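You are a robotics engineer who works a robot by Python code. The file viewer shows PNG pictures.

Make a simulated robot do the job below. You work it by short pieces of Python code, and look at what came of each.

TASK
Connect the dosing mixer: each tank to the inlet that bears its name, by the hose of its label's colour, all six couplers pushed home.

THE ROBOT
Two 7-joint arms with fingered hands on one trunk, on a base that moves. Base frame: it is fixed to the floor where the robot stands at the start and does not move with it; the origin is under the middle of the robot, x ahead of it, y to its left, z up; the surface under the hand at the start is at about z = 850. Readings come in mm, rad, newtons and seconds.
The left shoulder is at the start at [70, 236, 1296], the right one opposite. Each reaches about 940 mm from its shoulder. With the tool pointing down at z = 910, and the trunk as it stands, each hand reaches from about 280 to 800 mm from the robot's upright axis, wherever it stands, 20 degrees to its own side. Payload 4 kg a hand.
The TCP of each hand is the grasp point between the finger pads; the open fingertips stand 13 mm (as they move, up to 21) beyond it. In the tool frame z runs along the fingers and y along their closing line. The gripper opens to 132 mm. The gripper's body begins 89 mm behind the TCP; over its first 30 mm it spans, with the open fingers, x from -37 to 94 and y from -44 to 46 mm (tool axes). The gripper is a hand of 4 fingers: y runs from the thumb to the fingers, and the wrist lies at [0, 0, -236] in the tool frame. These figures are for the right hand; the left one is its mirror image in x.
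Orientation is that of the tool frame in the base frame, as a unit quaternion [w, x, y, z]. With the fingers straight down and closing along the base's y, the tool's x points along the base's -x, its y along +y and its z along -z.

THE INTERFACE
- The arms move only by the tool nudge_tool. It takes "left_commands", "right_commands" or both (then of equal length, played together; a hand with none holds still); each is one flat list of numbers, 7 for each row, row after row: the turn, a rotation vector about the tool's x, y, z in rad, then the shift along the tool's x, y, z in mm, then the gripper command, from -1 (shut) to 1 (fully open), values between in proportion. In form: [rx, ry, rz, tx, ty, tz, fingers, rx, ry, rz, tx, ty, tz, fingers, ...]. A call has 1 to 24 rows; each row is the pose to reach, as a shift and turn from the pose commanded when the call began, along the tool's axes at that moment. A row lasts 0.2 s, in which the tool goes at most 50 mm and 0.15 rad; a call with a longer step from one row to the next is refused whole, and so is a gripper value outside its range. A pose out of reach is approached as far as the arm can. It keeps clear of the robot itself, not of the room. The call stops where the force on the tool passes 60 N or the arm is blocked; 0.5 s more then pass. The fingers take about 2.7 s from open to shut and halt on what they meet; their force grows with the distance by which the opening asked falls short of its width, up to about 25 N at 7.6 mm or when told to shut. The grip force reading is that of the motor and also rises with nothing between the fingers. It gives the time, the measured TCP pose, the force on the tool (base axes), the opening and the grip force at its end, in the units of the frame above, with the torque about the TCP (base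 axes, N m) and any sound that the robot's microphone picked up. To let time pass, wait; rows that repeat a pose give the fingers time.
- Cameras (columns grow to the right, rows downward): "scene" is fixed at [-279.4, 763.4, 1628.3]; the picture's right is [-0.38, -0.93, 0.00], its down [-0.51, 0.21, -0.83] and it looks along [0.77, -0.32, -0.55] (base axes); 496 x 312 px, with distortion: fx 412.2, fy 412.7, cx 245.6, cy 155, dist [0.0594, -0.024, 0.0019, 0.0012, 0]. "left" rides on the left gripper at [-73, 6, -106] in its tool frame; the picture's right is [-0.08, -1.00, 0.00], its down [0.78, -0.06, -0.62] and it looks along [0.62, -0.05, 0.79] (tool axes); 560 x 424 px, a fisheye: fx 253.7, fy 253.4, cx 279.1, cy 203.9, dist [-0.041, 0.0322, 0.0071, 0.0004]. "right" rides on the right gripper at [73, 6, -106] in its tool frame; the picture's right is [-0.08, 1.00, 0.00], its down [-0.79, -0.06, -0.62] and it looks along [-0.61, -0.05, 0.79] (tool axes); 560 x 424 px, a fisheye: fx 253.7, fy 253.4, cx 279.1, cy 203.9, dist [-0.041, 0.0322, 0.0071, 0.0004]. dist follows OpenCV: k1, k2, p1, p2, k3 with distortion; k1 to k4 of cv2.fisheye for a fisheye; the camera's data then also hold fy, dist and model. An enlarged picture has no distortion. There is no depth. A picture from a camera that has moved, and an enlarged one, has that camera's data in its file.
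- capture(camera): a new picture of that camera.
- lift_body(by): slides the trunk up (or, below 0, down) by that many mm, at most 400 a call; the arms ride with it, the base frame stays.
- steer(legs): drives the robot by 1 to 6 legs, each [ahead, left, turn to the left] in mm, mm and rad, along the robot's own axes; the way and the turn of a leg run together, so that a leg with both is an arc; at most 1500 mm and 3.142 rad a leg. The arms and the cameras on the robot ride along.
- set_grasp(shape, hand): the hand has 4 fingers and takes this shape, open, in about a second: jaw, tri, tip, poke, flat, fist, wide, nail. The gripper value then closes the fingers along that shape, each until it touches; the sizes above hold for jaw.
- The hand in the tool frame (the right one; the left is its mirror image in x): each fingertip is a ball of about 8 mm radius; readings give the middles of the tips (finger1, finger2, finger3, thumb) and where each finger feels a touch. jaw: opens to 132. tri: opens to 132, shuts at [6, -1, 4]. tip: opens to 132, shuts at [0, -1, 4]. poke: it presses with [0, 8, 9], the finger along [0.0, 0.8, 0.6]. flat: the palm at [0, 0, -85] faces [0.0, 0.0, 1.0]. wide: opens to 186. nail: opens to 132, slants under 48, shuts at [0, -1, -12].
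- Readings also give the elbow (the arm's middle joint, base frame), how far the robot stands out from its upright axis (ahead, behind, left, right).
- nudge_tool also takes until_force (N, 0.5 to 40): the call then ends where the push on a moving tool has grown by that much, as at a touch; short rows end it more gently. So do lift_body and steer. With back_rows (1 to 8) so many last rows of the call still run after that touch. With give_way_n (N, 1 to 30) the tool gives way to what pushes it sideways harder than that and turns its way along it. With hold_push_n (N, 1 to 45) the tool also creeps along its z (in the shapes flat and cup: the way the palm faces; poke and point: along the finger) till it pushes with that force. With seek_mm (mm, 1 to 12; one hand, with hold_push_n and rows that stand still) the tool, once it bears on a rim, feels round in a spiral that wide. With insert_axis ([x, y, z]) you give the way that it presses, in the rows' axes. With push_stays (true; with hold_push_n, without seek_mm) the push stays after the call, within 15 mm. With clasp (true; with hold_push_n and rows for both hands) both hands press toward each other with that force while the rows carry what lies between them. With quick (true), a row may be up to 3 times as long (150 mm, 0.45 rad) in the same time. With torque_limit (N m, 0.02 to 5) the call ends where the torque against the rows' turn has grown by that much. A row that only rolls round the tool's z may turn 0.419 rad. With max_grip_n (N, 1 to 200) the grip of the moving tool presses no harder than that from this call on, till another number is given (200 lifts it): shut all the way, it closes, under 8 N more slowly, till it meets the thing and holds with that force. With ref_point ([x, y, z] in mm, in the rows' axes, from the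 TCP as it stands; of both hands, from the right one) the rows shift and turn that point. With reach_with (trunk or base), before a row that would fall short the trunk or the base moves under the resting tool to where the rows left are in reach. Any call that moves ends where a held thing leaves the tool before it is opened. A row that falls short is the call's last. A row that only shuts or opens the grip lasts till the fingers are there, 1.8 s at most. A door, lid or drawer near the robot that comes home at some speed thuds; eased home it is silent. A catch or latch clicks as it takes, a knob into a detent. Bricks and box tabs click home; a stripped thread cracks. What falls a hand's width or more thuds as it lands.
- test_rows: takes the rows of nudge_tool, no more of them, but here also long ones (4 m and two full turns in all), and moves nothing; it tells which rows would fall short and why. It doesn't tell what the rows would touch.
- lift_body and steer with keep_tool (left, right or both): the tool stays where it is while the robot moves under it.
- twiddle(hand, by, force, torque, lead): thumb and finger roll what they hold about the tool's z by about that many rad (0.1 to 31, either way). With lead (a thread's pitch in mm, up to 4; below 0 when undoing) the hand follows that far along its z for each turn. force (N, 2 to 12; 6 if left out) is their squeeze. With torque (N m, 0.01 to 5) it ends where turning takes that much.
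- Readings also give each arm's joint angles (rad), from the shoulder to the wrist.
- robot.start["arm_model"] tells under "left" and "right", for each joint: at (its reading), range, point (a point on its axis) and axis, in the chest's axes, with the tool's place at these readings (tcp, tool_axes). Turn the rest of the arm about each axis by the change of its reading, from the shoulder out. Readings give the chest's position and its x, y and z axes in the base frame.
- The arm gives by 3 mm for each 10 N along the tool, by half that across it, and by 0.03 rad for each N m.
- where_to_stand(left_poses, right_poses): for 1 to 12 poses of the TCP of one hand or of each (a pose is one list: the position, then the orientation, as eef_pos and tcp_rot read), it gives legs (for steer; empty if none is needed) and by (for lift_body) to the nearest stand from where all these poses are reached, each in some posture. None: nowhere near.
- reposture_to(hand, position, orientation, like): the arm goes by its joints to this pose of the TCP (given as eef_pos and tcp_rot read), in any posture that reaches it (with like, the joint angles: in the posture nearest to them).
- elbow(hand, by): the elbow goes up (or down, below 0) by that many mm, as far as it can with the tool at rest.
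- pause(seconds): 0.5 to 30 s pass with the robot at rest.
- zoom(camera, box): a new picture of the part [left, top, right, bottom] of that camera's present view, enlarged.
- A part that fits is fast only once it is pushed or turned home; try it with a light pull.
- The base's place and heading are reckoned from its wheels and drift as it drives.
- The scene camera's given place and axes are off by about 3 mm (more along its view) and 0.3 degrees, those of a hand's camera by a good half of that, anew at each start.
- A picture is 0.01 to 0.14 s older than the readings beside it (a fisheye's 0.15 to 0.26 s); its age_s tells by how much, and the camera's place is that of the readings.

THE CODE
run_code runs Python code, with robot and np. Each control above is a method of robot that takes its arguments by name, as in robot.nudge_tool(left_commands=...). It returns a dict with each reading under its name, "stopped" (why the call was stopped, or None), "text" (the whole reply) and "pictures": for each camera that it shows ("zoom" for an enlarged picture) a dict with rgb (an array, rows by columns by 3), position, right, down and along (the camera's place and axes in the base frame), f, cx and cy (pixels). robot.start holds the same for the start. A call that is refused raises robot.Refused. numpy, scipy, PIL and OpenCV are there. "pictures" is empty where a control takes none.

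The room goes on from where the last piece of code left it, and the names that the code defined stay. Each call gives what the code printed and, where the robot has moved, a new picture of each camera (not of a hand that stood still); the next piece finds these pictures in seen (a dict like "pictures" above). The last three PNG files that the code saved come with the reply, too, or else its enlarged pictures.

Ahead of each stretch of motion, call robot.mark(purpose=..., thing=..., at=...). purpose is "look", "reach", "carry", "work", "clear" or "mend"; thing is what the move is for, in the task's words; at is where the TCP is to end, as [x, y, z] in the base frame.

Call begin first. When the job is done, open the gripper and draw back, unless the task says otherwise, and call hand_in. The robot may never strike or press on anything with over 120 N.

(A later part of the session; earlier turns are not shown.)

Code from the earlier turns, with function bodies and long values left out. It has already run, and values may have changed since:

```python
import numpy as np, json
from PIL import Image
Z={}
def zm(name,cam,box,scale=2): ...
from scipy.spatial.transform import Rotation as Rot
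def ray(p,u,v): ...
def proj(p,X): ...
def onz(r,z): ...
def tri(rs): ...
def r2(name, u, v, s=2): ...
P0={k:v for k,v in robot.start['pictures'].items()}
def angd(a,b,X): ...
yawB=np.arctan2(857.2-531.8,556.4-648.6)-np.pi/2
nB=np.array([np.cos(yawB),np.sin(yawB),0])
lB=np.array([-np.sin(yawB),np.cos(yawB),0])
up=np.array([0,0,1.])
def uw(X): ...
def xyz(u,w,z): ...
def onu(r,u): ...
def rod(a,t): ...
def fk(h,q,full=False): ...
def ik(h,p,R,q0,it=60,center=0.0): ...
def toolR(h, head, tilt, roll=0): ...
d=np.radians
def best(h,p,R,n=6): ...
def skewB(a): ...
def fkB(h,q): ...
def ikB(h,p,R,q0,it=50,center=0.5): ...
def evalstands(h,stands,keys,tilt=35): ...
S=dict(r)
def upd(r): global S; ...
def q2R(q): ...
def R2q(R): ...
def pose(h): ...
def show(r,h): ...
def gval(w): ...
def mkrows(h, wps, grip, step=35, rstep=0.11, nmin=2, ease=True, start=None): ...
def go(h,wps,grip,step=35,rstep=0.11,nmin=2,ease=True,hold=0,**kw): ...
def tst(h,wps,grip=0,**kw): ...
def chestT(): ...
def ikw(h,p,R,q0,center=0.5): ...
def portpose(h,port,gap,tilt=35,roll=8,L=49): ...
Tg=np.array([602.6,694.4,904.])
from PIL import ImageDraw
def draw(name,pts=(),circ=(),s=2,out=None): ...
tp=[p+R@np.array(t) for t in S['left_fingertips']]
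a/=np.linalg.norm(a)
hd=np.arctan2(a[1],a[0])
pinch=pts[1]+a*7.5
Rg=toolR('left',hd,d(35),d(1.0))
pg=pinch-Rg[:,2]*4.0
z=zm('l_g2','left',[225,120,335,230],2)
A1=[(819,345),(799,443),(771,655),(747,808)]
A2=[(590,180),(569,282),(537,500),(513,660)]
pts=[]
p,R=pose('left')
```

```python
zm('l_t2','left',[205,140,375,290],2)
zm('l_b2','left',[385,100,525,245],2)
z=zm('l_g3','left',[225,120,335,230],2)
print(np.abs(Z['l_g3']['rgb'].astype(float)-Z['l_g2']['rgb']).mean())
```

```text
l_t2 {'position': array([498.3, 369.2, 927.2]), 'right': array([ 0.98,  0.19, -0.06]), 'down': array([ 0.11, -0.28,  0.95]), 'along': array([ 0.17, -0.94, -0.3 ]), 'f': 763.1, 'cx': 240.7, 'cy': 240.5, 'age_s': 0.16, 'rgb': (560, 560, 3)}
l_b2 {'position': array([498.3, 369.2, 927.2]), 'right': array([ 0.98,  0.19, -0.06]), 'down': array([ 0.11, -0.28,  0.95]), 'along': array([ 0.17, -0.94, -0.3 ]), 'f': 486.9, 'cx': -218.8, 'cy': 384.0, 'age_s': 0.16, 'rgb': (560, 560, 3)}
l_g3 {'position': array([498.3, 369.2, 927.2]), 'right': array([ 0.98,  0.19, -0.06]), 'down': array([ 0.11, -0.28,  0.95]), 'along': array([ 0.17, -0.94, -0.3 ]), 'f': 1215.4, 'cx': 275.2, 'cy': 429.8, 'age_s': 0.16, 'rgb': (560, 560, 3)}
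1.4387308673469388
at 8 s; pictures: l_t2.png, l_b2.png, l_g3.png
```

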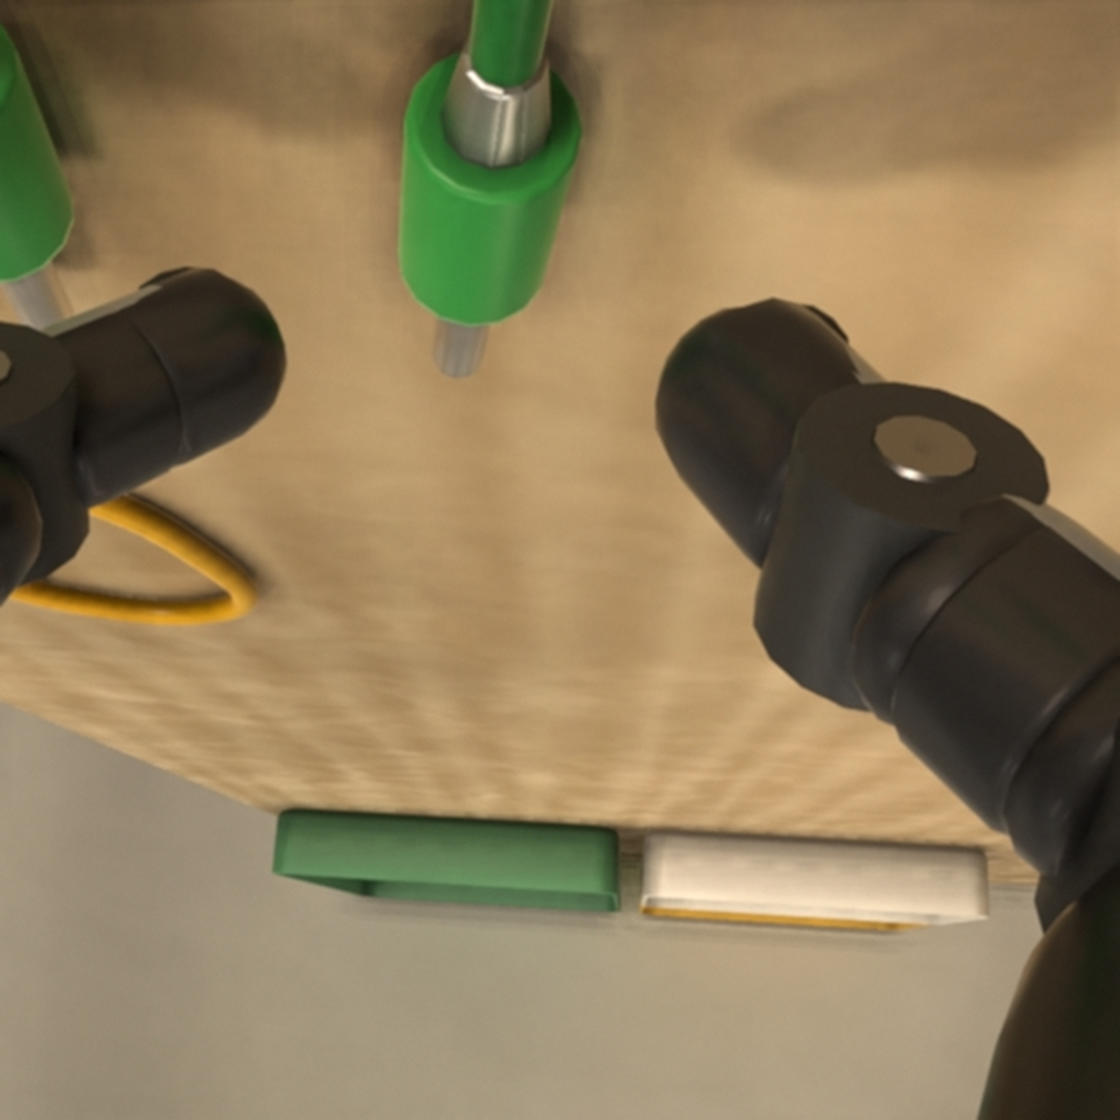

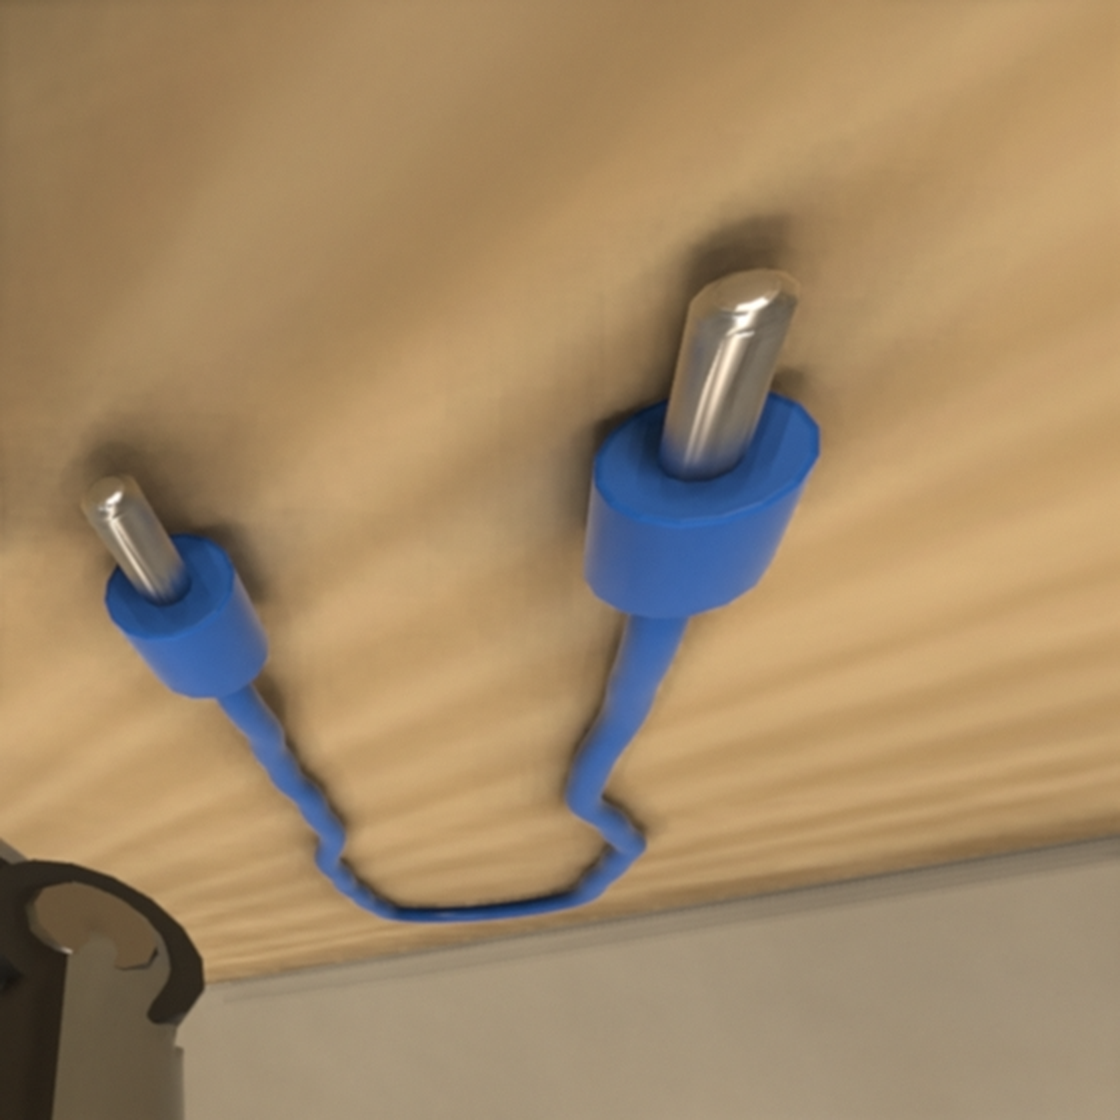

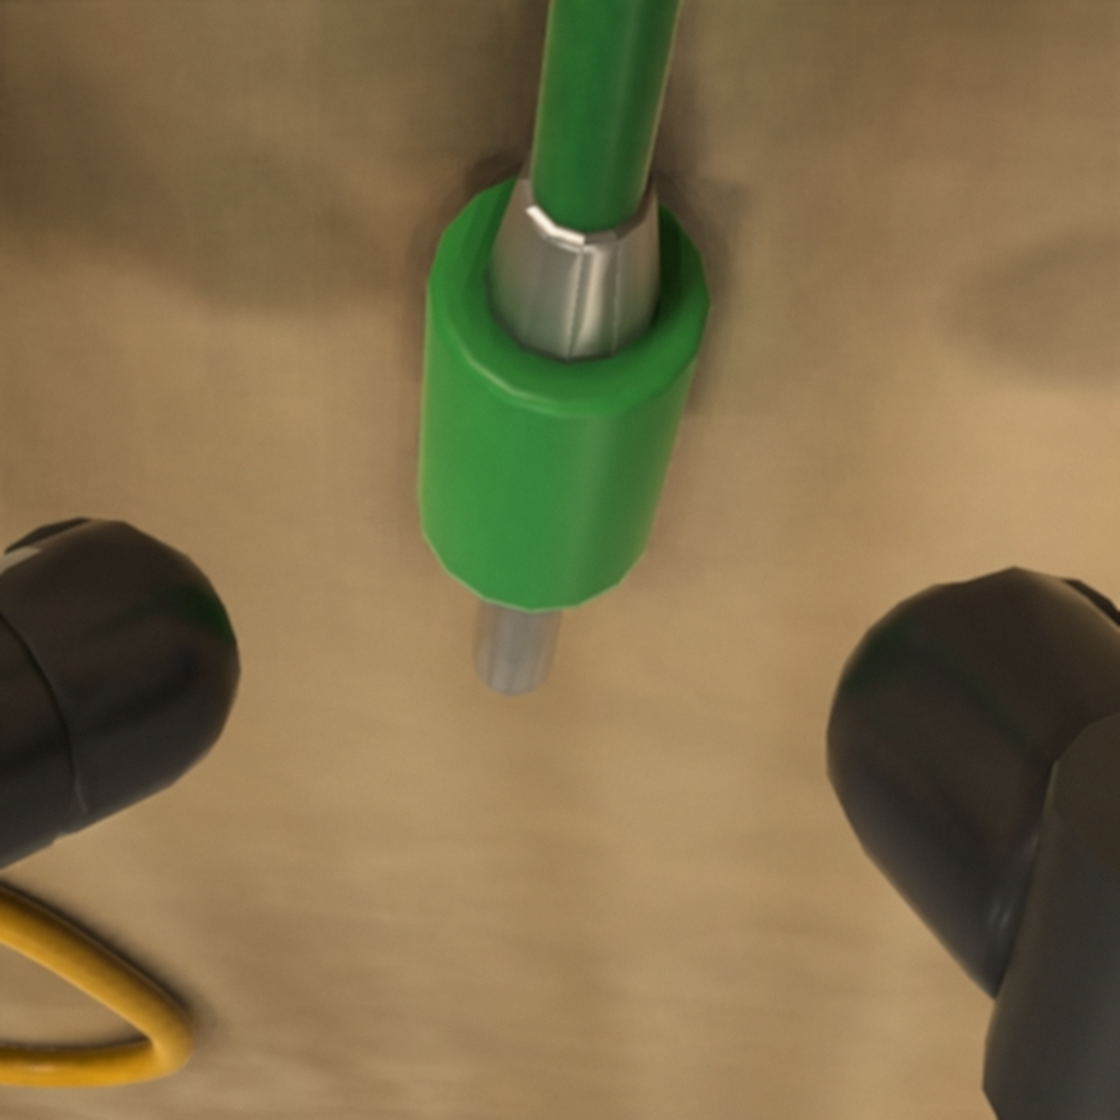

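```python
for q1,q2 in zip([(368,906),(742,928),(361,973),(745,1004)],[(281,812),(617,830),(274,872),(619,896)]):
    print(tri([r2('l_t',*q1),r2('l_t2',*q2)]),onz(r2('l_t',*q1),850),onz(r2('l_t2',*q2),850))
print('b1 tip',tri([r2('s_gb',183,252),r2('l_b2',745,300)]),'front',tri([r2('s_gb',205,192),r2('l_b2',706,450)]))
print('b2 tip',tri([r2('s_gb',378,284),r2('l_b2',110,500)]),'front',tri([r2('s_gb',397,222),r2('l_b2',168,583)]))
for nm,A in (('l_g',A1),('l_g2',A2)):
    print(nm,[tri([r2(nm,*A[i]),r2('s_gb',*q)]) for i,q in ((0,(565,414)),(3,(780,335)))])
    print(nm,[tri([r2(nm,*A[i]),r2('r_coup',*q)]) for i,q in ((0,(354,976)),(3,(180,1008)))])
    print(nm,[tri([r2(nm,*A[i]),r2('l_coup',*q)]) for i,q in ((0,(537,245)),(3,(788,229)))])
for z_ in (854,858,862):
    for nm,A in (('l_g',A1),('l_g2',A2)):
        P=np.array([onz(r2(nm,*q),z_) for q in A]);print(z_,nm,P[1],np.linalg.norm(np.diff(P,axis=0),axis=1))
```

```text
(array([ 558.59, -622.7 ,  848.01]), [0.5, 0.5]) [ 558.19 -608.3   850.  ] [ 556.55 -597.41  850.  ]
(array([ 766.3 , -580.71,  846.49]), [0.2, 0.2]) [ 759.18 -556.32  850.  ] [ 754.86 -539.4   850.  ]
(array([ 558.7 , -631.79,  884.62]), [0.8, 0.8]) [ 581.99 -984.15  850.  ] [  606.18 -1443.04   850.  ]
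(array([ 777.55, -609.54,  885.32]), [0.1, 0.1]) [ 878.88 -962.85  850.  ] [ 1012.86 -1435.03   850.  ]
b1 tip (array([635.36, 307.13, 840.17]), [1.7, 1.7]) front (array([648.75, 294.42, 847.21]), [1.3, 1.3])
b2 tip (array([585.98, 274.06, 853.88]), [1.9, 1.9]) front (array([610.91, 255.65, 851.59]), [1.2, 1.2])
l_g [(array([518.23, 259.15, 860.73]), [0.2, 0.2]), (array([525.93, 194.37, 859.87]), [0.1, 0.1])]
l_g [(array([515.76, 262.78, 863.35]), [1.9, 1.9]), (array([523.34, 199.7 , 862.63]), [1.8, 1.8])]
l_g [(array([514.15, 265.94, 867.41]), [2.7, 2.7]), (array([522.16, 202.06, 864.81]), [2.4, 2.4])]
l_g2 [(array([518.57, 259.12, 857.55]), [2.5, 2.5]), (array([526.23, 193.81, 857.46]), [1.7, 1.7])]
l_g2 [(array([516.1 , 264.97, 858.6 ]), [0.5, 0.5]), (array([523.65, 200.97, 858.66]), [0.6, 0.6])]
l_g2 [(array([514.66, 264.26, 858.21]), [2.0, 2.0]), (array([522.49, 200.18, 858.43]), [1.8, 1.8])]
854 l_g [520.25 242.23 854.  ] [10.89 28.99 27.7 ]
854 l_g2 [518.81 247.19 854.  ] [10.55 28.94 29.74]
858 l_g [519.47 246.36 858.  ] [10.55 28.1  26.85]
858 l_g2 [517.69 253.86 858.  ] [ 9.98 27.35 28.12]
862 l_g [518.7 250.5 862. ] [10.22 27.2  26.  ]
862 l_g2 [516.57 260.52 862.  ] [ 9.4  25.77 26.49]
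at 8 s; pictures: none, as the robot has not moved
```

```python
show(robot.pause(seconds=0.5),'left')
z=zm('l_g3','left',[225,120,335,230],2)
print(np.abs(Z['l_g3']['rgb'].astype(float)-Z['l_g2']['rgb']).mean())
np.set_printoptions(precision=4);print(z['along'],z['right'],Z['l_g2']['along'],Z['l_g']['along'],S['left_tcp_rot']);np.set_printoptions(precision=2)
c,A=chestT();p,R=fk('left',np.array(S['left_joint angles']));print(A@p+c)
p,R=fk('left',np.array([-1.051, 2.178, 0.485, 1.81, -0.38, 0.525, -0.546]));print(A@p+c)
```

```text
t 8.2 stopped None | pos [518.7, 247.9, 882.7] uw [566.63  97.11 882.7 ] F [0.6, 0.4, 0.5] T [0.0, -0.04, 0.0] w 34.0 gf 0.0
  tips [[-23.2, 103.1, -11.6], [0.0, 24.9, 5.2], [23.0, 102.6, -12.4], [0.4, -25.4, 2.7]] q [-1.155, 2.347, 0.316, 1.738, -0.054, 0.471, -0.435] elbow [311.5, 474.3, 1371.5] chest [4.8, 1.5, 1295.3]
  >> left_mean force: [-0.4, -0.02, 0.29]
  >> right_mean force: [-0.18, -0.26, 0.3]
l_g3 {'position': array([499.5, 366.8, 926.4]), 'right': array([ 0.98,  0.19, -0.06]), 'down': array([ 0.11, -0.28,  0.95]), 'along': array([ 0.17, -0.94, -0.3 ]), 'f': 1215.4, 'cx': 275.2, 'cy': 429.8, 'age_s': 0.169, 'rgb': (560, 560, 3)}
12.075988520408163
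[ 0.1654 -0.9406 -0.2965] [ 0.9797  0.1912 -0.06  ] [ 0.1663 -0.9406 -0.2963] [ 0.1496 -0.9441 -0.2937] [0.203, 0.719, -0.628, 0.22]
[517.46 246.33 884.63]
[511.05 255.15 941.81]
at 8 s; pictures: scene, l_g3.png
```

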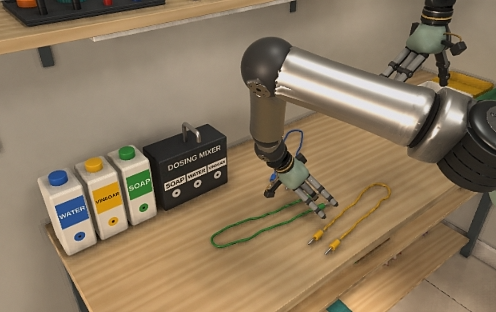

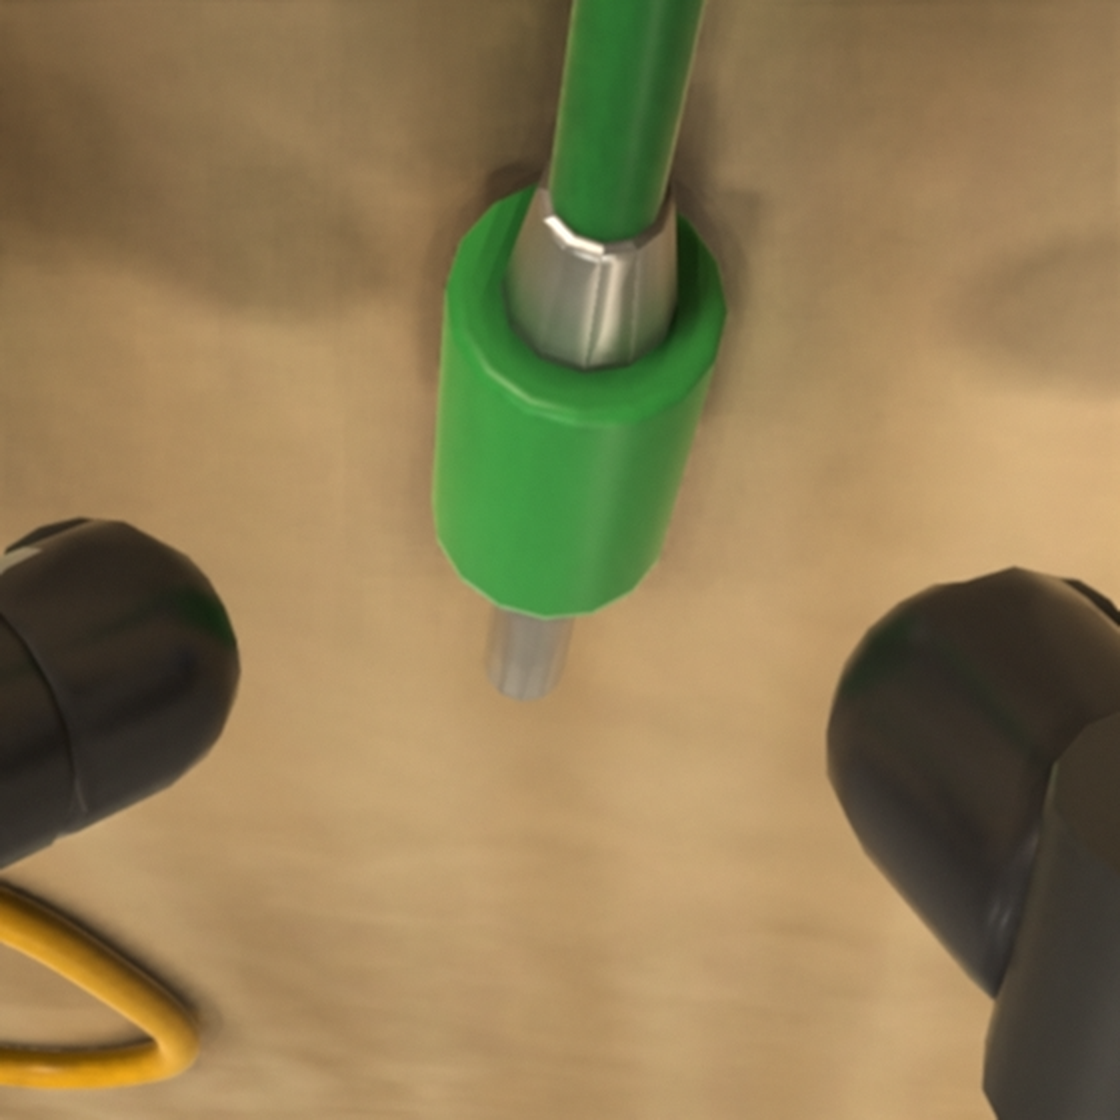

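```python
for i in range(2):
    r=robot.capture(camera='left');print(list(r.keys()),r['text']);z=r['pictures']['left'];print(z['position'],z['along'],z['age_s'])
r=robot.zoom(camera='left',box=[225,120,335,230]);z=r['pictures']['zoom'];print(z['position'],np.abs(Z['l_g3']['rgb'].astype(float)-z['rgb']).mean())
p,R=pose('left');print(R.T@(z['position']-p),S['left_tcp_rot'])
print(R.T@z['along'],R.T@z['right'])
```

```text
['stopped', 'text', 'taken', 'pictures'] taken
[499.5 366.8 926.4] [ 0.17 -0.94 -0.3 ] 0.169
['stopped', 'text', 'taken', 'pictures'] taken
[499.5 366.8 926.4] [ 0.17 -0.94 -0.3 ] 0.169
[499.5 366.8 926.4] 13.12485012755102
[ -73.93    4.3  -104.55] [0.203, 0.719, -0.628, 0.22]
[ 0.61 -0.05  0.79] [-0.08 -1.    0.  ]
at 8 s; pictures: 041_zoom.png
```

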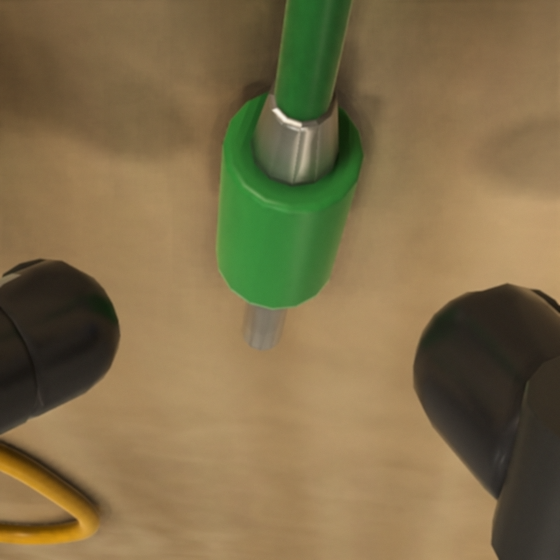

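```python
CAM={'left':np.array([-73.0,6.0,-105.5]),'right':np.array([73.0,6.0,-105.5])}
def rel(h,Rt,shifts,grip,rots=None,**kw):
    # shifts in base axes, from the commanded pose whose orientation is Rt
    rows=[]
    for i,s in enumerate(shifts):
        g=grip[i] if isinstance(grip,(list,tuple,np.ndarray)) else grip
        rv=np.zeros(3) if rots is None else Rt.T@np.array(rots[i],float)
        rows+=[float(x) for x in list(rv)+list(Rt.T@np.array(s,float))+[g]]
    r=robot.nudge_tool(**{h+'_commands':rows},**kw);show(r,h);return r
r=rel('left',Rg,[-up*s for s in (4,9,13,16,18,19.5,21,22.5,24,25.5,27,28.5,30,31.5,33)],gval(34),until_force=3)
z=zm('l_g4','left',[225,140,335,250],2)
zm('s_h','scene',[275,170,358,222],2)
```

```text
t 9.5 stopped None | pos [519.4, 248.4, 868.2] uw [567.44  97.4  868.2 ] F [0.4, 0.4, 0.0] T [-0.03, -0.01, 0.02] w 34.0 gf 0.0
  tips [[-23.2, 103.1, -11.6], [0.0, 24.9, 5.2], [23.0, 102.6, -12.4], [0.4, -25.4, 2.7]] q [-1.152, 2.553, 0.054, 1.709, 0.311, 0.447, -0.257] elbow [347.7, 426.7, 1386.5] chest [4.7, 1.7, 1294.8]
  >> left hand out of reach, approached as far as the arm can: row 5 (row 5: joint 1, 2 at its end (1 is at the shoulder); short by 4.0 mm and 0.0 rad)
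  >> left joints allow a turn about the tool's z of: [2.618, -3.316]
l_g4 {'position': array([498.5, 368. , 913.1]), 'right': array([ 0.98,  0.19, -0.06]), 'down': array([ 0.11, -0.28,  0.95]), 'along': array([ 0.17, -0.94, -0.29]), 'f': 1237.1, 'cx': 275.1, 'cy': 326.5, 'age_s': 0.182, 'rgb': (560, 560, 3)}
s_h {'position': array([-279.4,  763.4, 1628.3]), 'right': array([-0.38, -0.93,  0.  ]), 'down': array([-0.51,  0.21, -0.83]), 'along': array([ 0.77, -0.32, -0.55]), 'f': 2478.3, 'cx': -176.2, 'cy': -89.6, 'age_s': 0.118, 'rgb': (312, 496, 3)}
at 10 s; pictures: scene, left, l_g4.png, s_h.png
```

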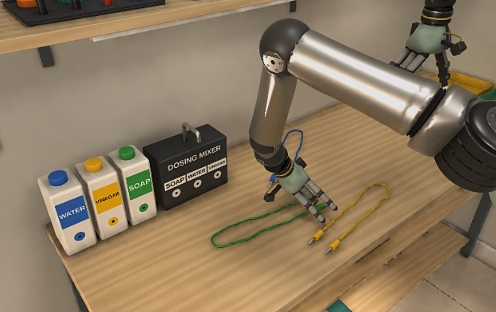

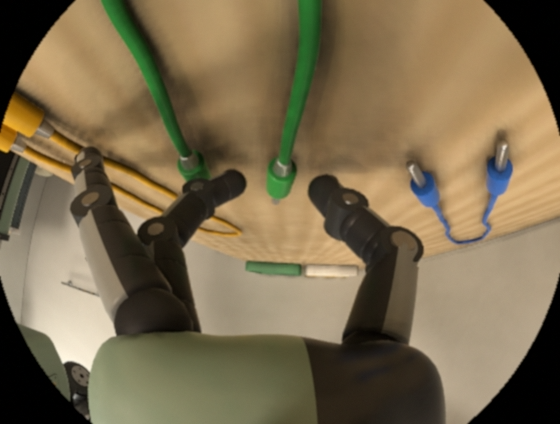

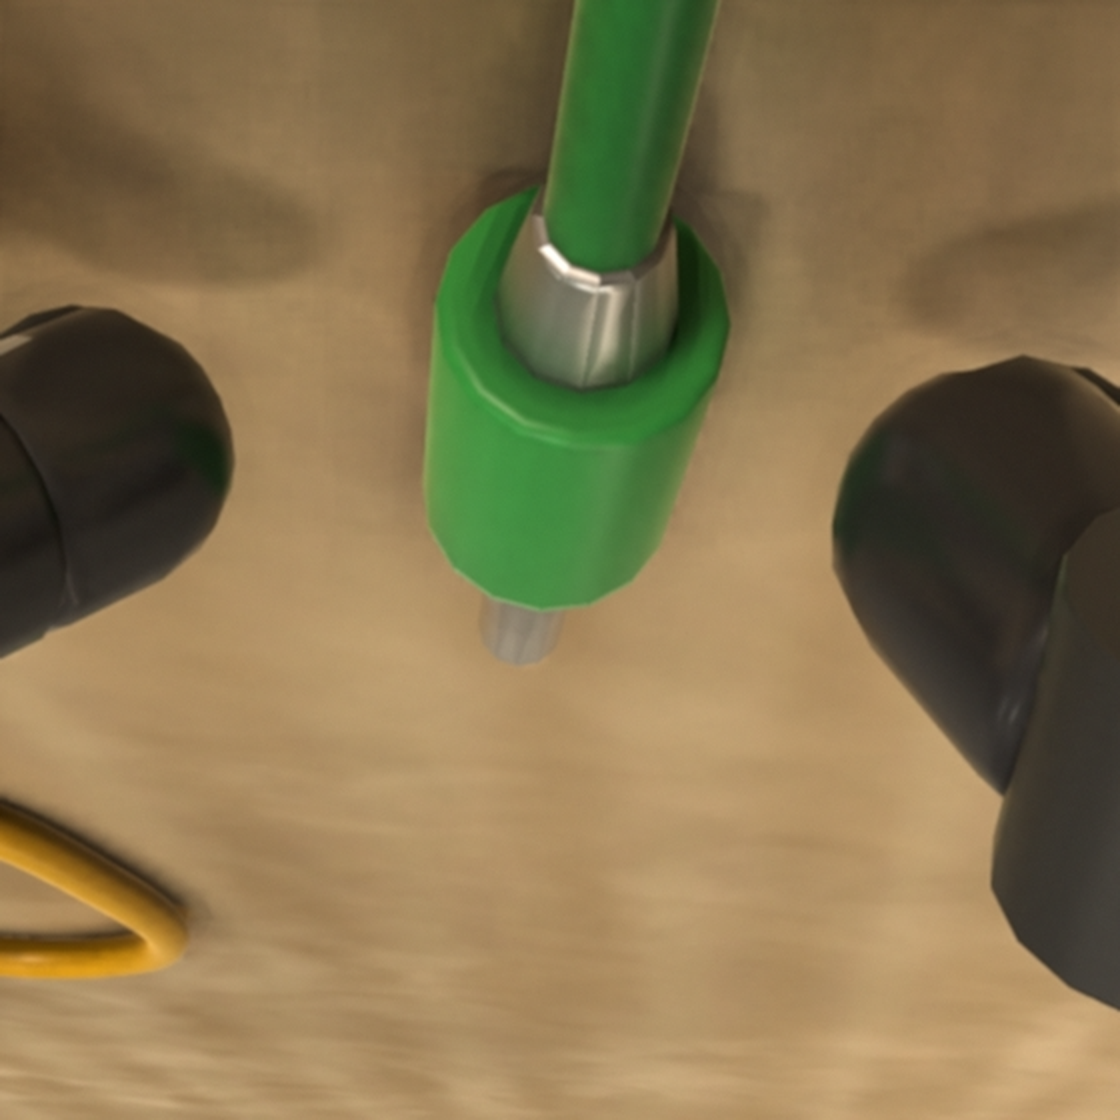

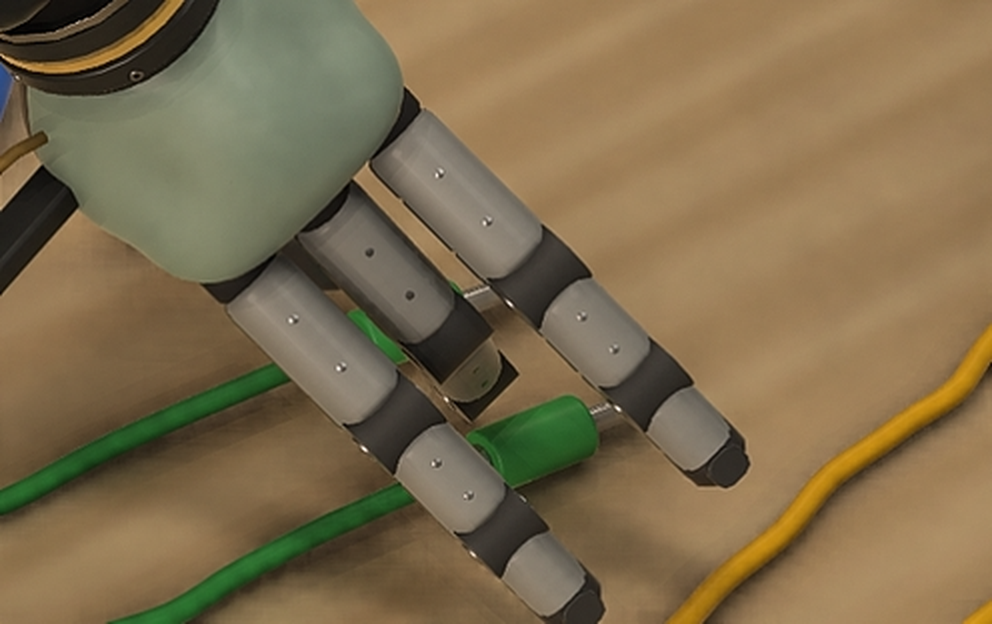

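```python
print(onz(r2('l_g4',583,307),858),onz(r2('l_g3',585,291),858),tri([r2('l_g4',583,307),r2('l_g3',585,291)]))
show(robot.lift_body(by=-50,keep_tool='left'),'left')
r=rel('left',Rg,[-up*s for s in np.arange(1.5,20,1.5)],gval(34),until_force=3)
z=zm('l_g4','left',[225,140,335,250],2)
```

```text
[519.29 252.51 858.  ] [519.56 252.18 858.  ] (array([519.74, 250.6 , 857.07]), [0.1, 0.1])
t 10.9 stopped None | pos [516.7, 249.2, 869.0] uw [565.06  98.9  869.  ] F [0.4, 0.3, -0.8] T [0.0, -0.01, 0.02] w 34.0 gf 0.0
  tips [[-23.2, 103.1, -11.6], [0.0, 24.9, 5.2], [23.0, 102.6, -12.4], [0.4, -25.4, 2.7]] q [-1.002, 2.555, 0.005, 1.791, 0.29, 0.483, -0.23] elbow [330.6, 428.7, 1378.3] chest [4.7, 1.8, 1248.7]
t 12.3 stopped stopped in row 5 (left hand): the force on the tool changed by as much as was asked; the commanded pose now lies on the row's line, as far along as the tool got | pos [517.9, 247.5, 865.8] uw [565.76  96.94 865.8 ] F [0.5, 0.0, 0.8] T [-0.01, -0.09, -0.01] w 34.0 gf 0.0
  tips [[-23.2, 103.1, -11.6], [0.0, 24.9, 5.2], [23.0, 102.6, -12.4], [0.4, -25.4, 2.7]] q [-1.014, 2.501, 0.068, 1.789, 0.202, 0.485, -0.278] elbow [321.7, 441.6, 1369.0] chest [4.5, 1.6, 1248.8]
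  >> left_touch: [-, -, -, [-5.5, -29.1, 13.5]]
  >> left joints allow a turn about the tool's z of: [2.793, -3.491]
  >> stopped in row 5 (left hand): the force on the tool changed by as much as was asked; the commanded pose now lies on the row's line, as far along as the tool got
l_g4 {'position': array([497.4, 368.3, 910.9]), 'right': array([ 0.98,  0.19, -0.06]), 'down': array([ 0.11, -0.28,  0.95]), 'along': array([ 0.17, -0.94, -0.3 ]), 'f': 1237.1, 'cx': 275.1, 'cy': 326.5, 'age_s': 0.161, 'rgb': (560, 560, 3)}
at 12 s; pictures: scene, right, left, l_g4.png
```

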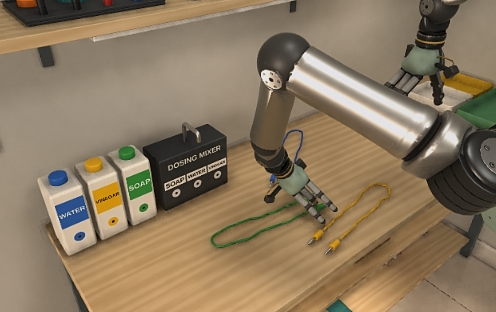

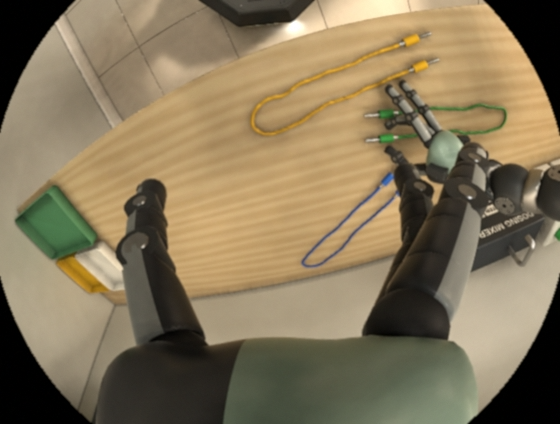

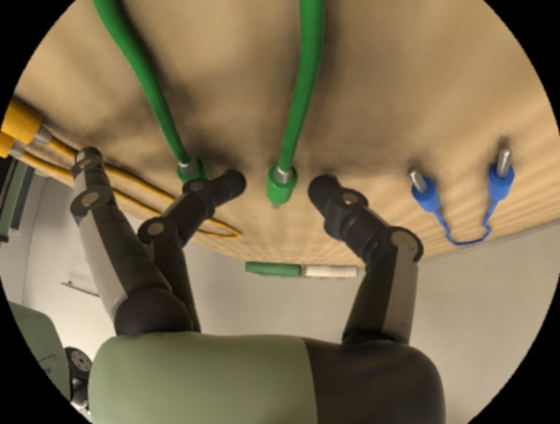

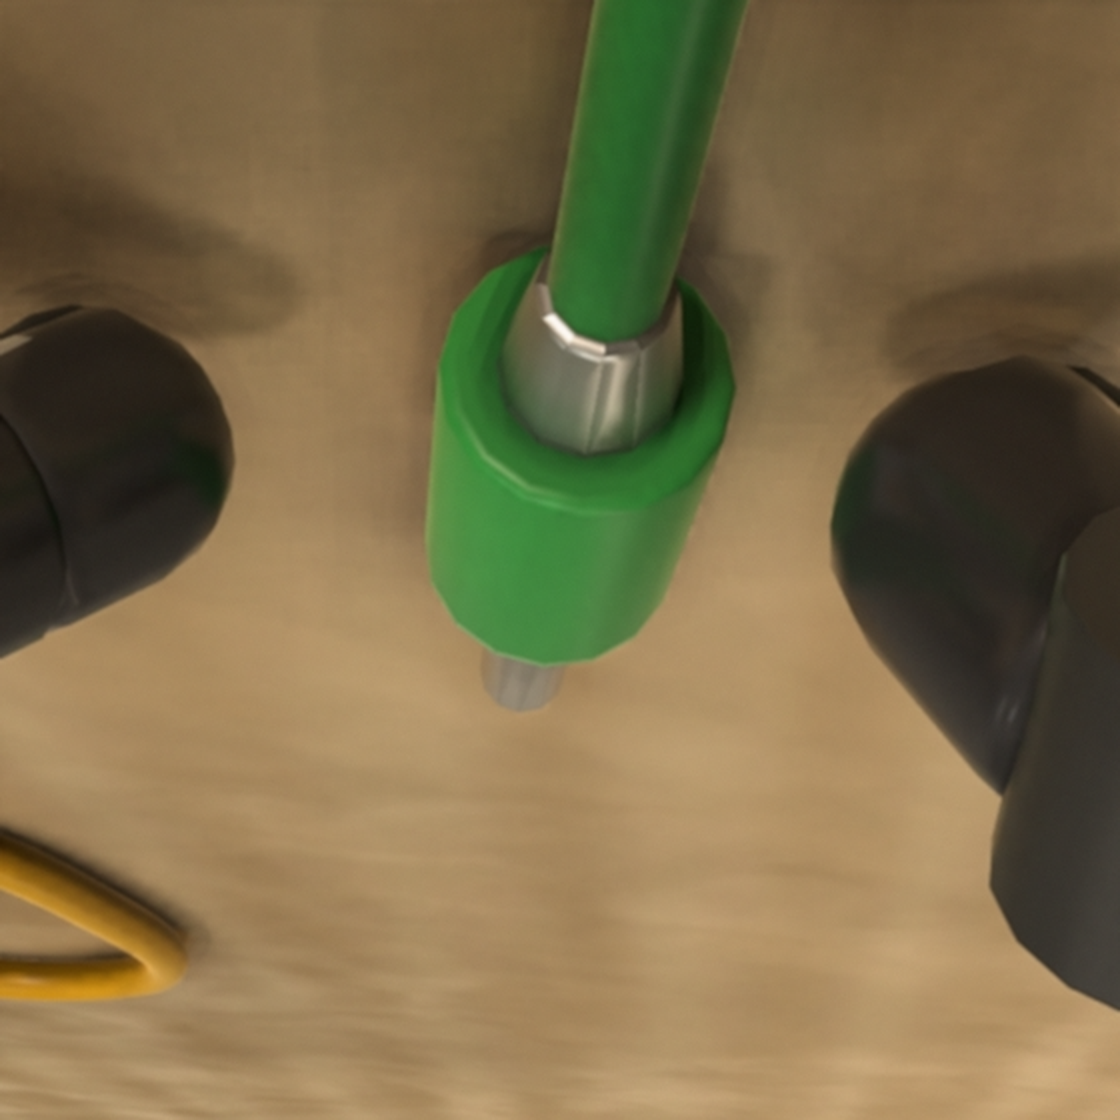

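```python
CR={h:None for h in CAM}
for h in CAM:
    p=P0[h];R=q2R(robot.start[h+'_tcp_rot']);CR[h]=R.T@np.c_[p['right'],p['down'],p['along']]
np.set_printoptions(precision=3);print(CR);np.set_printoptions(precision=2)
def tray(h,name,u,v,s=2):
    z=Z[name];u=(u+.5)/s-.5;v=(v+.5)/s-.5
    dd=CR[h]@np.array([(u-z['cx'])/z['f'],(v-z['cy'])/z['f'],1]);return CAM[h],dd/np.linalg.norm(dd)
def bysize(h,name,qa,qb,dia=16):
    o,d1=tray(h,name,*qa);_,d2=tray(h,name,*qb);m=(d1+d2)/np.linalg.norm(d1+d2)
    return o+m*dia/2/np.sin(np.arccos(d1@d2)/2)
def hframe(h,tilt=35):
    # columns: along coupler, tool y, up - in tool axes
    t=d(tilt);s=1 if h=='right' else -1
    return np.c_[[-s*np.cos(t),0,np.sin(t)],[0,1,0],[-s*np.sin(t),0,-np.cos(t)]]
Hf=hframe('left')
print('rear by size',Hf.T@bysize('left','l_g4',(438,362),(735,386)))
print('front by size',Hf.T@bysize('left','l_g4',(427,535),(676,560)))
for q in [(587,374),(551,547),(521,672)]:
    o,dd=tray('left','l_g4',*q);o=Hf.T@o;dd=Hf.T@dd;print(o+dd*(-6.7-o[2])/dd[2])
for t in S['left_fingertips']:print(Hf.T@t)
```

```text
{'left': array([[-0.079,  0.784,  0.615],
       [-0.997, -0.063, -0.047],
       [ 0.002, -0.617,  0.787]]), 'right': array([[-0.077, -0.785, -0.614],
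       [ 0.997, -0.062, -0.046],
       [-0.002, -0.616,  0.788]])}
rear by size [ 2.39 -1.21 -8.7 ]
front by size [29.06 -1.05 -8.1 ]
[-2.21 -0.96 -6.7 ]
[25.   -0.82 -6.7 ]
[52.78 -0.39 -6.7 ]
[-25.66 103.1   -3.8 ]
[ 2.98 24.9  -4.26]
[ 11.73 102.6   23.35]
[  1.88 -25.4   -1.98]
at 12 s; pictures: none, as the robot has not moved
```

```python
z=zm('r_p','right',[365,105,415,165],2)
p,R=pose('left');tp=[p+R@np.array(t) for t in S['left_fingertips']]
draw('r_p',tp)
```

```text
r_p {'position': array([ 335.4,   51.8, 1275.5]), 'right': array([ 0.08,  1.  , -0.  ]), 'down': array([ 0.79, -0.06,  0.62]), 'along': array([ 0.61, -0.05, -0.79]), 'f': 1836.2, 'cx': -636.3, 'cy': 857.0, 'age_s': 0.193, 'rgb': (560, 560, 3)}
at 12 s; pictures: r_p.png
```

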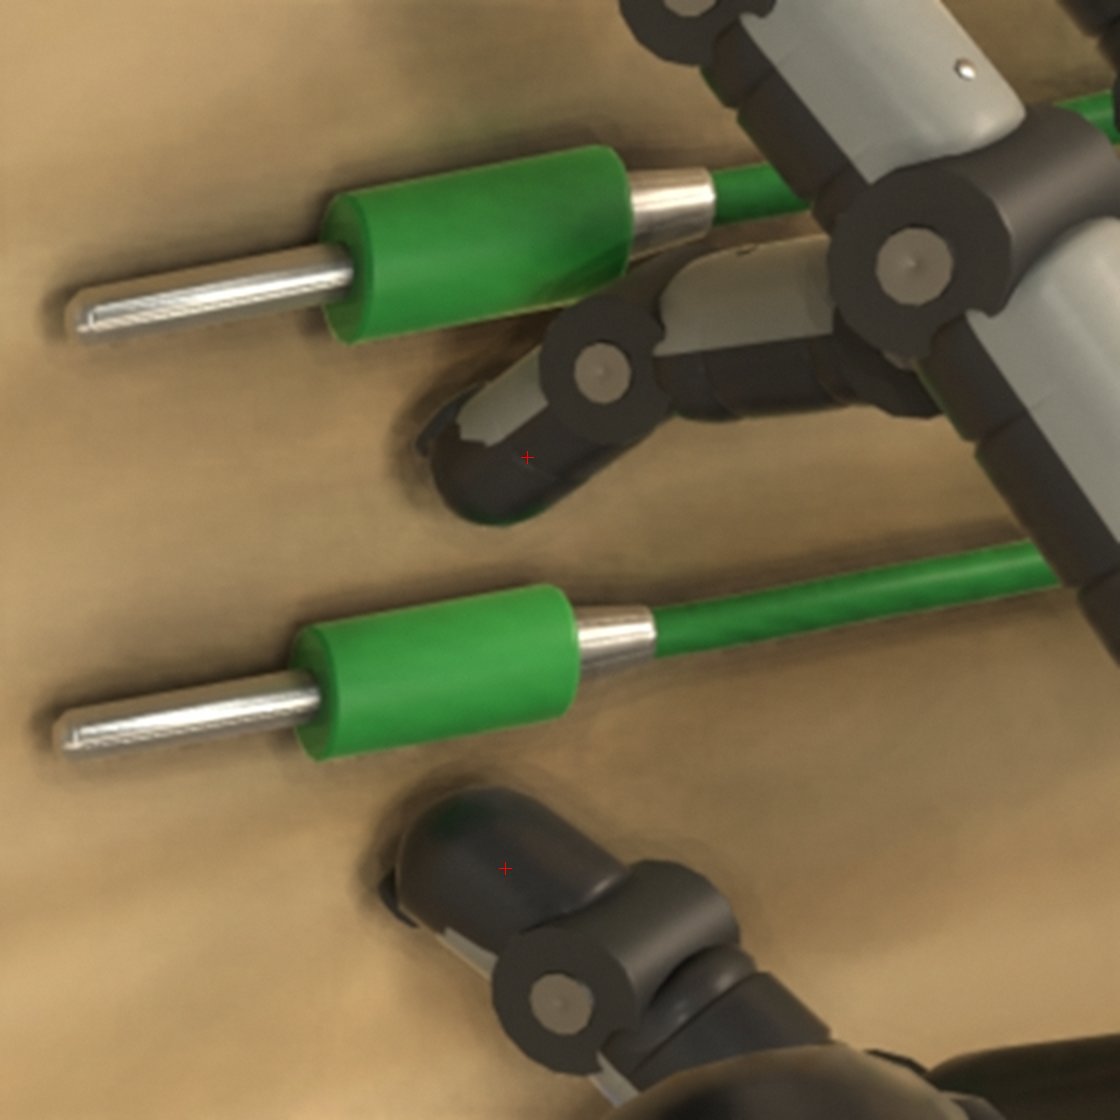

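```python
ag=np.array([np.cos(hd),np.sin(hd),0]);s=-2*ag-1.0*Rg[:,1]+0.4*up
r=rel('left',Rg,[s,s,s],[gval(34),-1,-1])
z=zm('l_g5','left',[225,140,335,250],2)
z=zm('r_p','right',[365,105,415,165],2)
```

```text
t 14.6 stopped None | pos [518.2, 249.7, 865.4] uw [566.64  98.98 865.4 ] F [-0.3, -0.3, 1.4] T [0.03, 0.16, 0.02] w 12.1 gf 25.4
  tips [[-23.8, 90.4, -2.8], [0.0, 9.4, 3.8], [23.4, 88.0, -0.4], [-0.4, -15.4, 2.0]] q [-1.016, 2.484, 0.091, 1.784, 0.171, 0.497, -0.29] elbow [320.3, 447.2, 1367.9] chest [4.5, 1.8, 1248.2]
  >> left_mean force: [-0.37, -0.19, 0.4]
  >> left_touch: [[-27.3, 89.2, 2.5], [-0.8, 6.0, 4.8], -, [-1.0, -9.3, 3.6]]
  >> right_mean force: [-0.14, -0.03, -0.13]
  >> left joints allow a turn about the tool's z of: [2.793, -3.491]
l_g5 {'position': array([497.7, 368.3, 910.6]), 'right': array([ 0.98,  0.19, -0.06]), 'down': array([ 0.12, -0.28,  0.95]), 'along': array([ 0.16, -0.94, -0.3 ]), 'f': 1237.1, 'cx': 275.1, 'cy': 326.5, 'age_s': 0.176, 'rgb': (560, 560, 3)}
r_p {'position': array([ 335.2,   51.9, 1275.7]), 'right': array([ 0.08,  1.  , -0.  ]), 'down': array([ 0.79, -0.06,  0.62]), 'along': array([ 0.61, -0.05, -0.79]), 'f': 1836.2, 'cx': -636.3, 'cy': 857.0, 'age_s': 0.208, 'rgb': (560, 560, 3)}
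at 15 s; pictures: scene, left, l_g5.png, r_p.png
```

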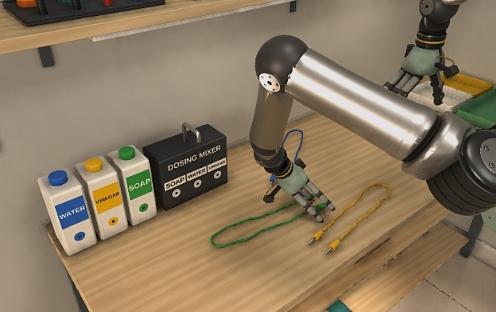

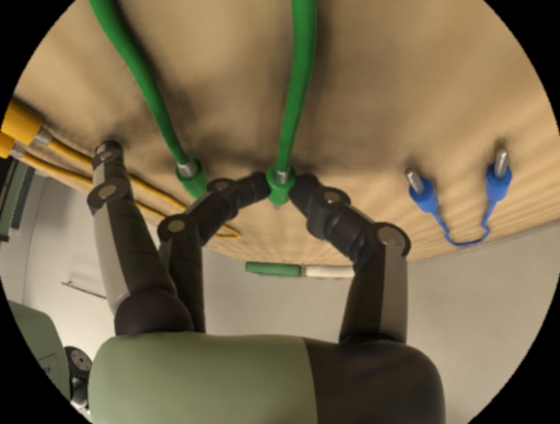

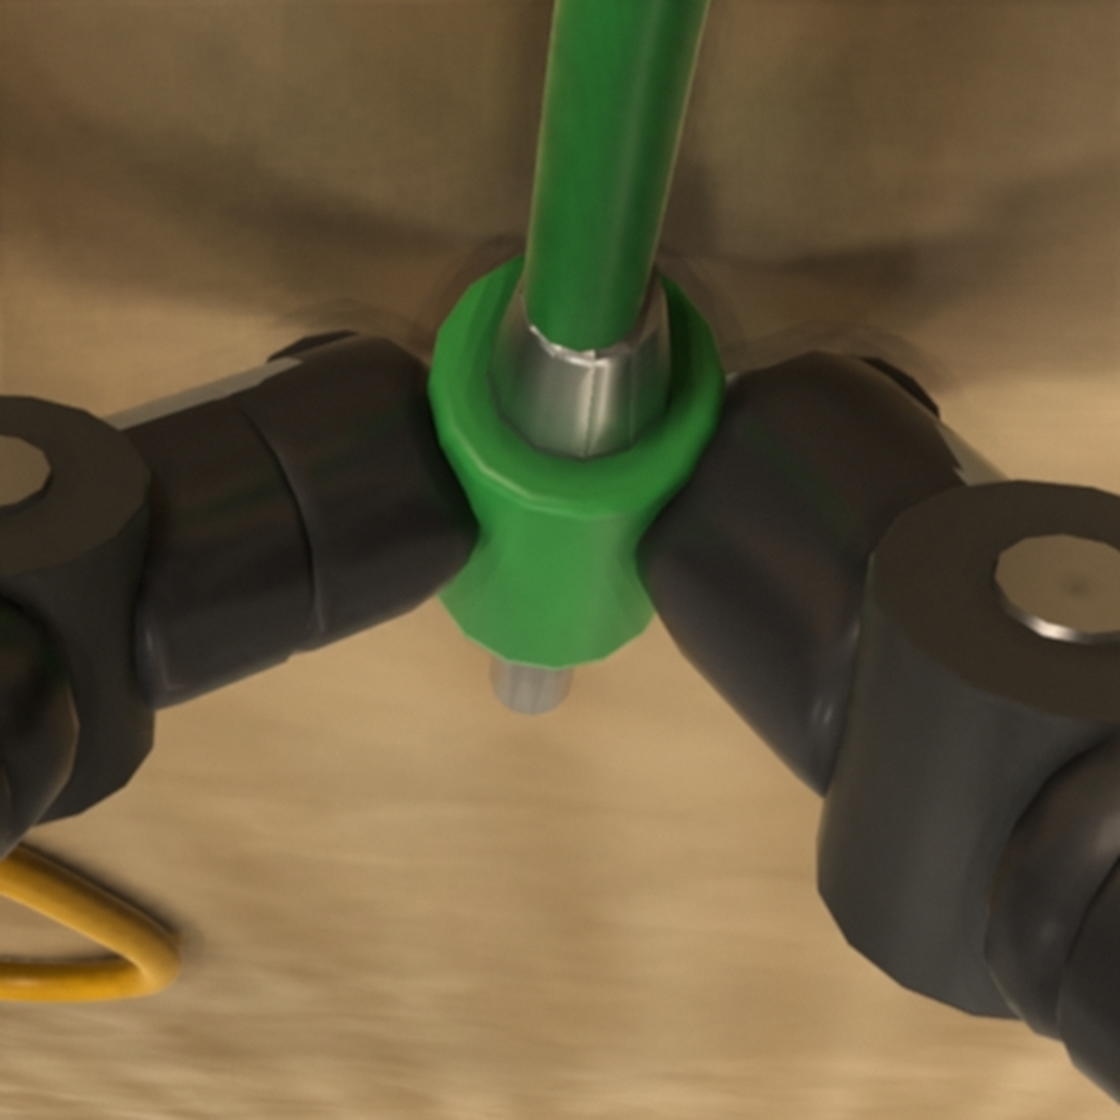

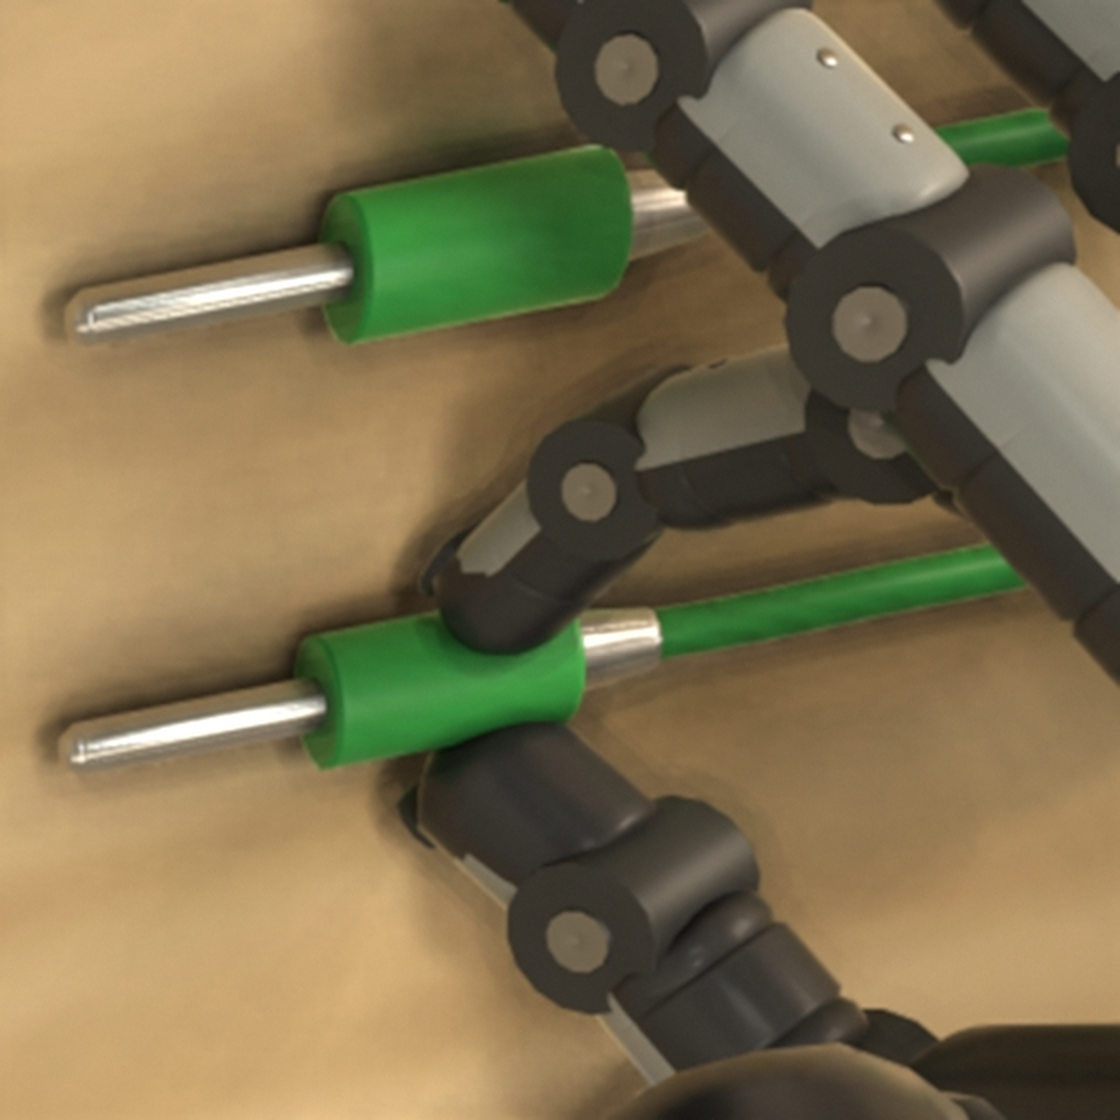

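```python
tipT=Hf@np.array([51,-1.5,-6.3])
Ri=toolR('left',yawB,d(35),d(6))
pt=Tg+np.array([3,0,-4.])
pI=pt-nB*35-Ri@tipT
p,R=pose('left')
Rm=toolR('left',yawB-d(40),d(35),d(4))
wps=[(p+up*35,Rg),(xyz(610,300,950),Rm),(pI-nB*12+up*12-lB*20,toolR('left',yawB-d(3),d(35),d(6))),(pI,Ri)]
t=tst('left',wps,step=30,rstep=0.11)
if 'every row is in reach' in t['text']:
    robot.mark(purpose='carry',thing='green hose, first coupler to the SOAP tank',at=pI.round().tolist())
    r=go('left',wps,-1,step=30,rstep=0.11)
    z=zm('l_p1','left',[225,150,335,260],2)
```

```text
20 rows: every row is in reach
left fingertips at the last pose, as now bent (base frame): [[528.0, 577.0, 906.0], [527.0, 662.0, 905.0], [563.0, 593.0, 930.0], [519.0, 685.0, 904.0]]
t 19.8 stopped None | pos [522.8, 670.9, 905.1] uw [685.89 502.97 905.1 ] F [0.8, 0.7, -0.6] T [0.01, -0.04, 0.02] w 12.0 gf 25.1
  tips [[-23.0, 78.8, 3.9], [0.0, 9.4, 3.8], [23.4, 78.2, 4.2], [-0.4, -15.4, 2.0]] q [-0.197, 1.854, -0.464, 1.581, -0.288, 0.101, 0.492] elbow [115.6, 575.0, 1323.4] chest [3.6, 3.5, 1246.2]
  >> left_touch: [-, [-0.7, 5.0, 4.2], -, [-1.2, -8.9, 3.9]]
  >> left joints allow a turn about the tool's z of: [4.189, -2.618]
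l_p1 {'position': array([407.9, 637.7, 949.8]), 'right': array([-0.33,  0.93, -0.14]), 'down': array([0.23, 0.23, 0.94]), 'along': array([ 0.91,  0.28, -0.29]), 'f': 1244.0, 'cx': 275.1, 'cy': 274.2, 'age_s': 0.179, 'rgb': (560, 560, 3)}
at 20 s; pictures: scene, left, l_p1.png
```

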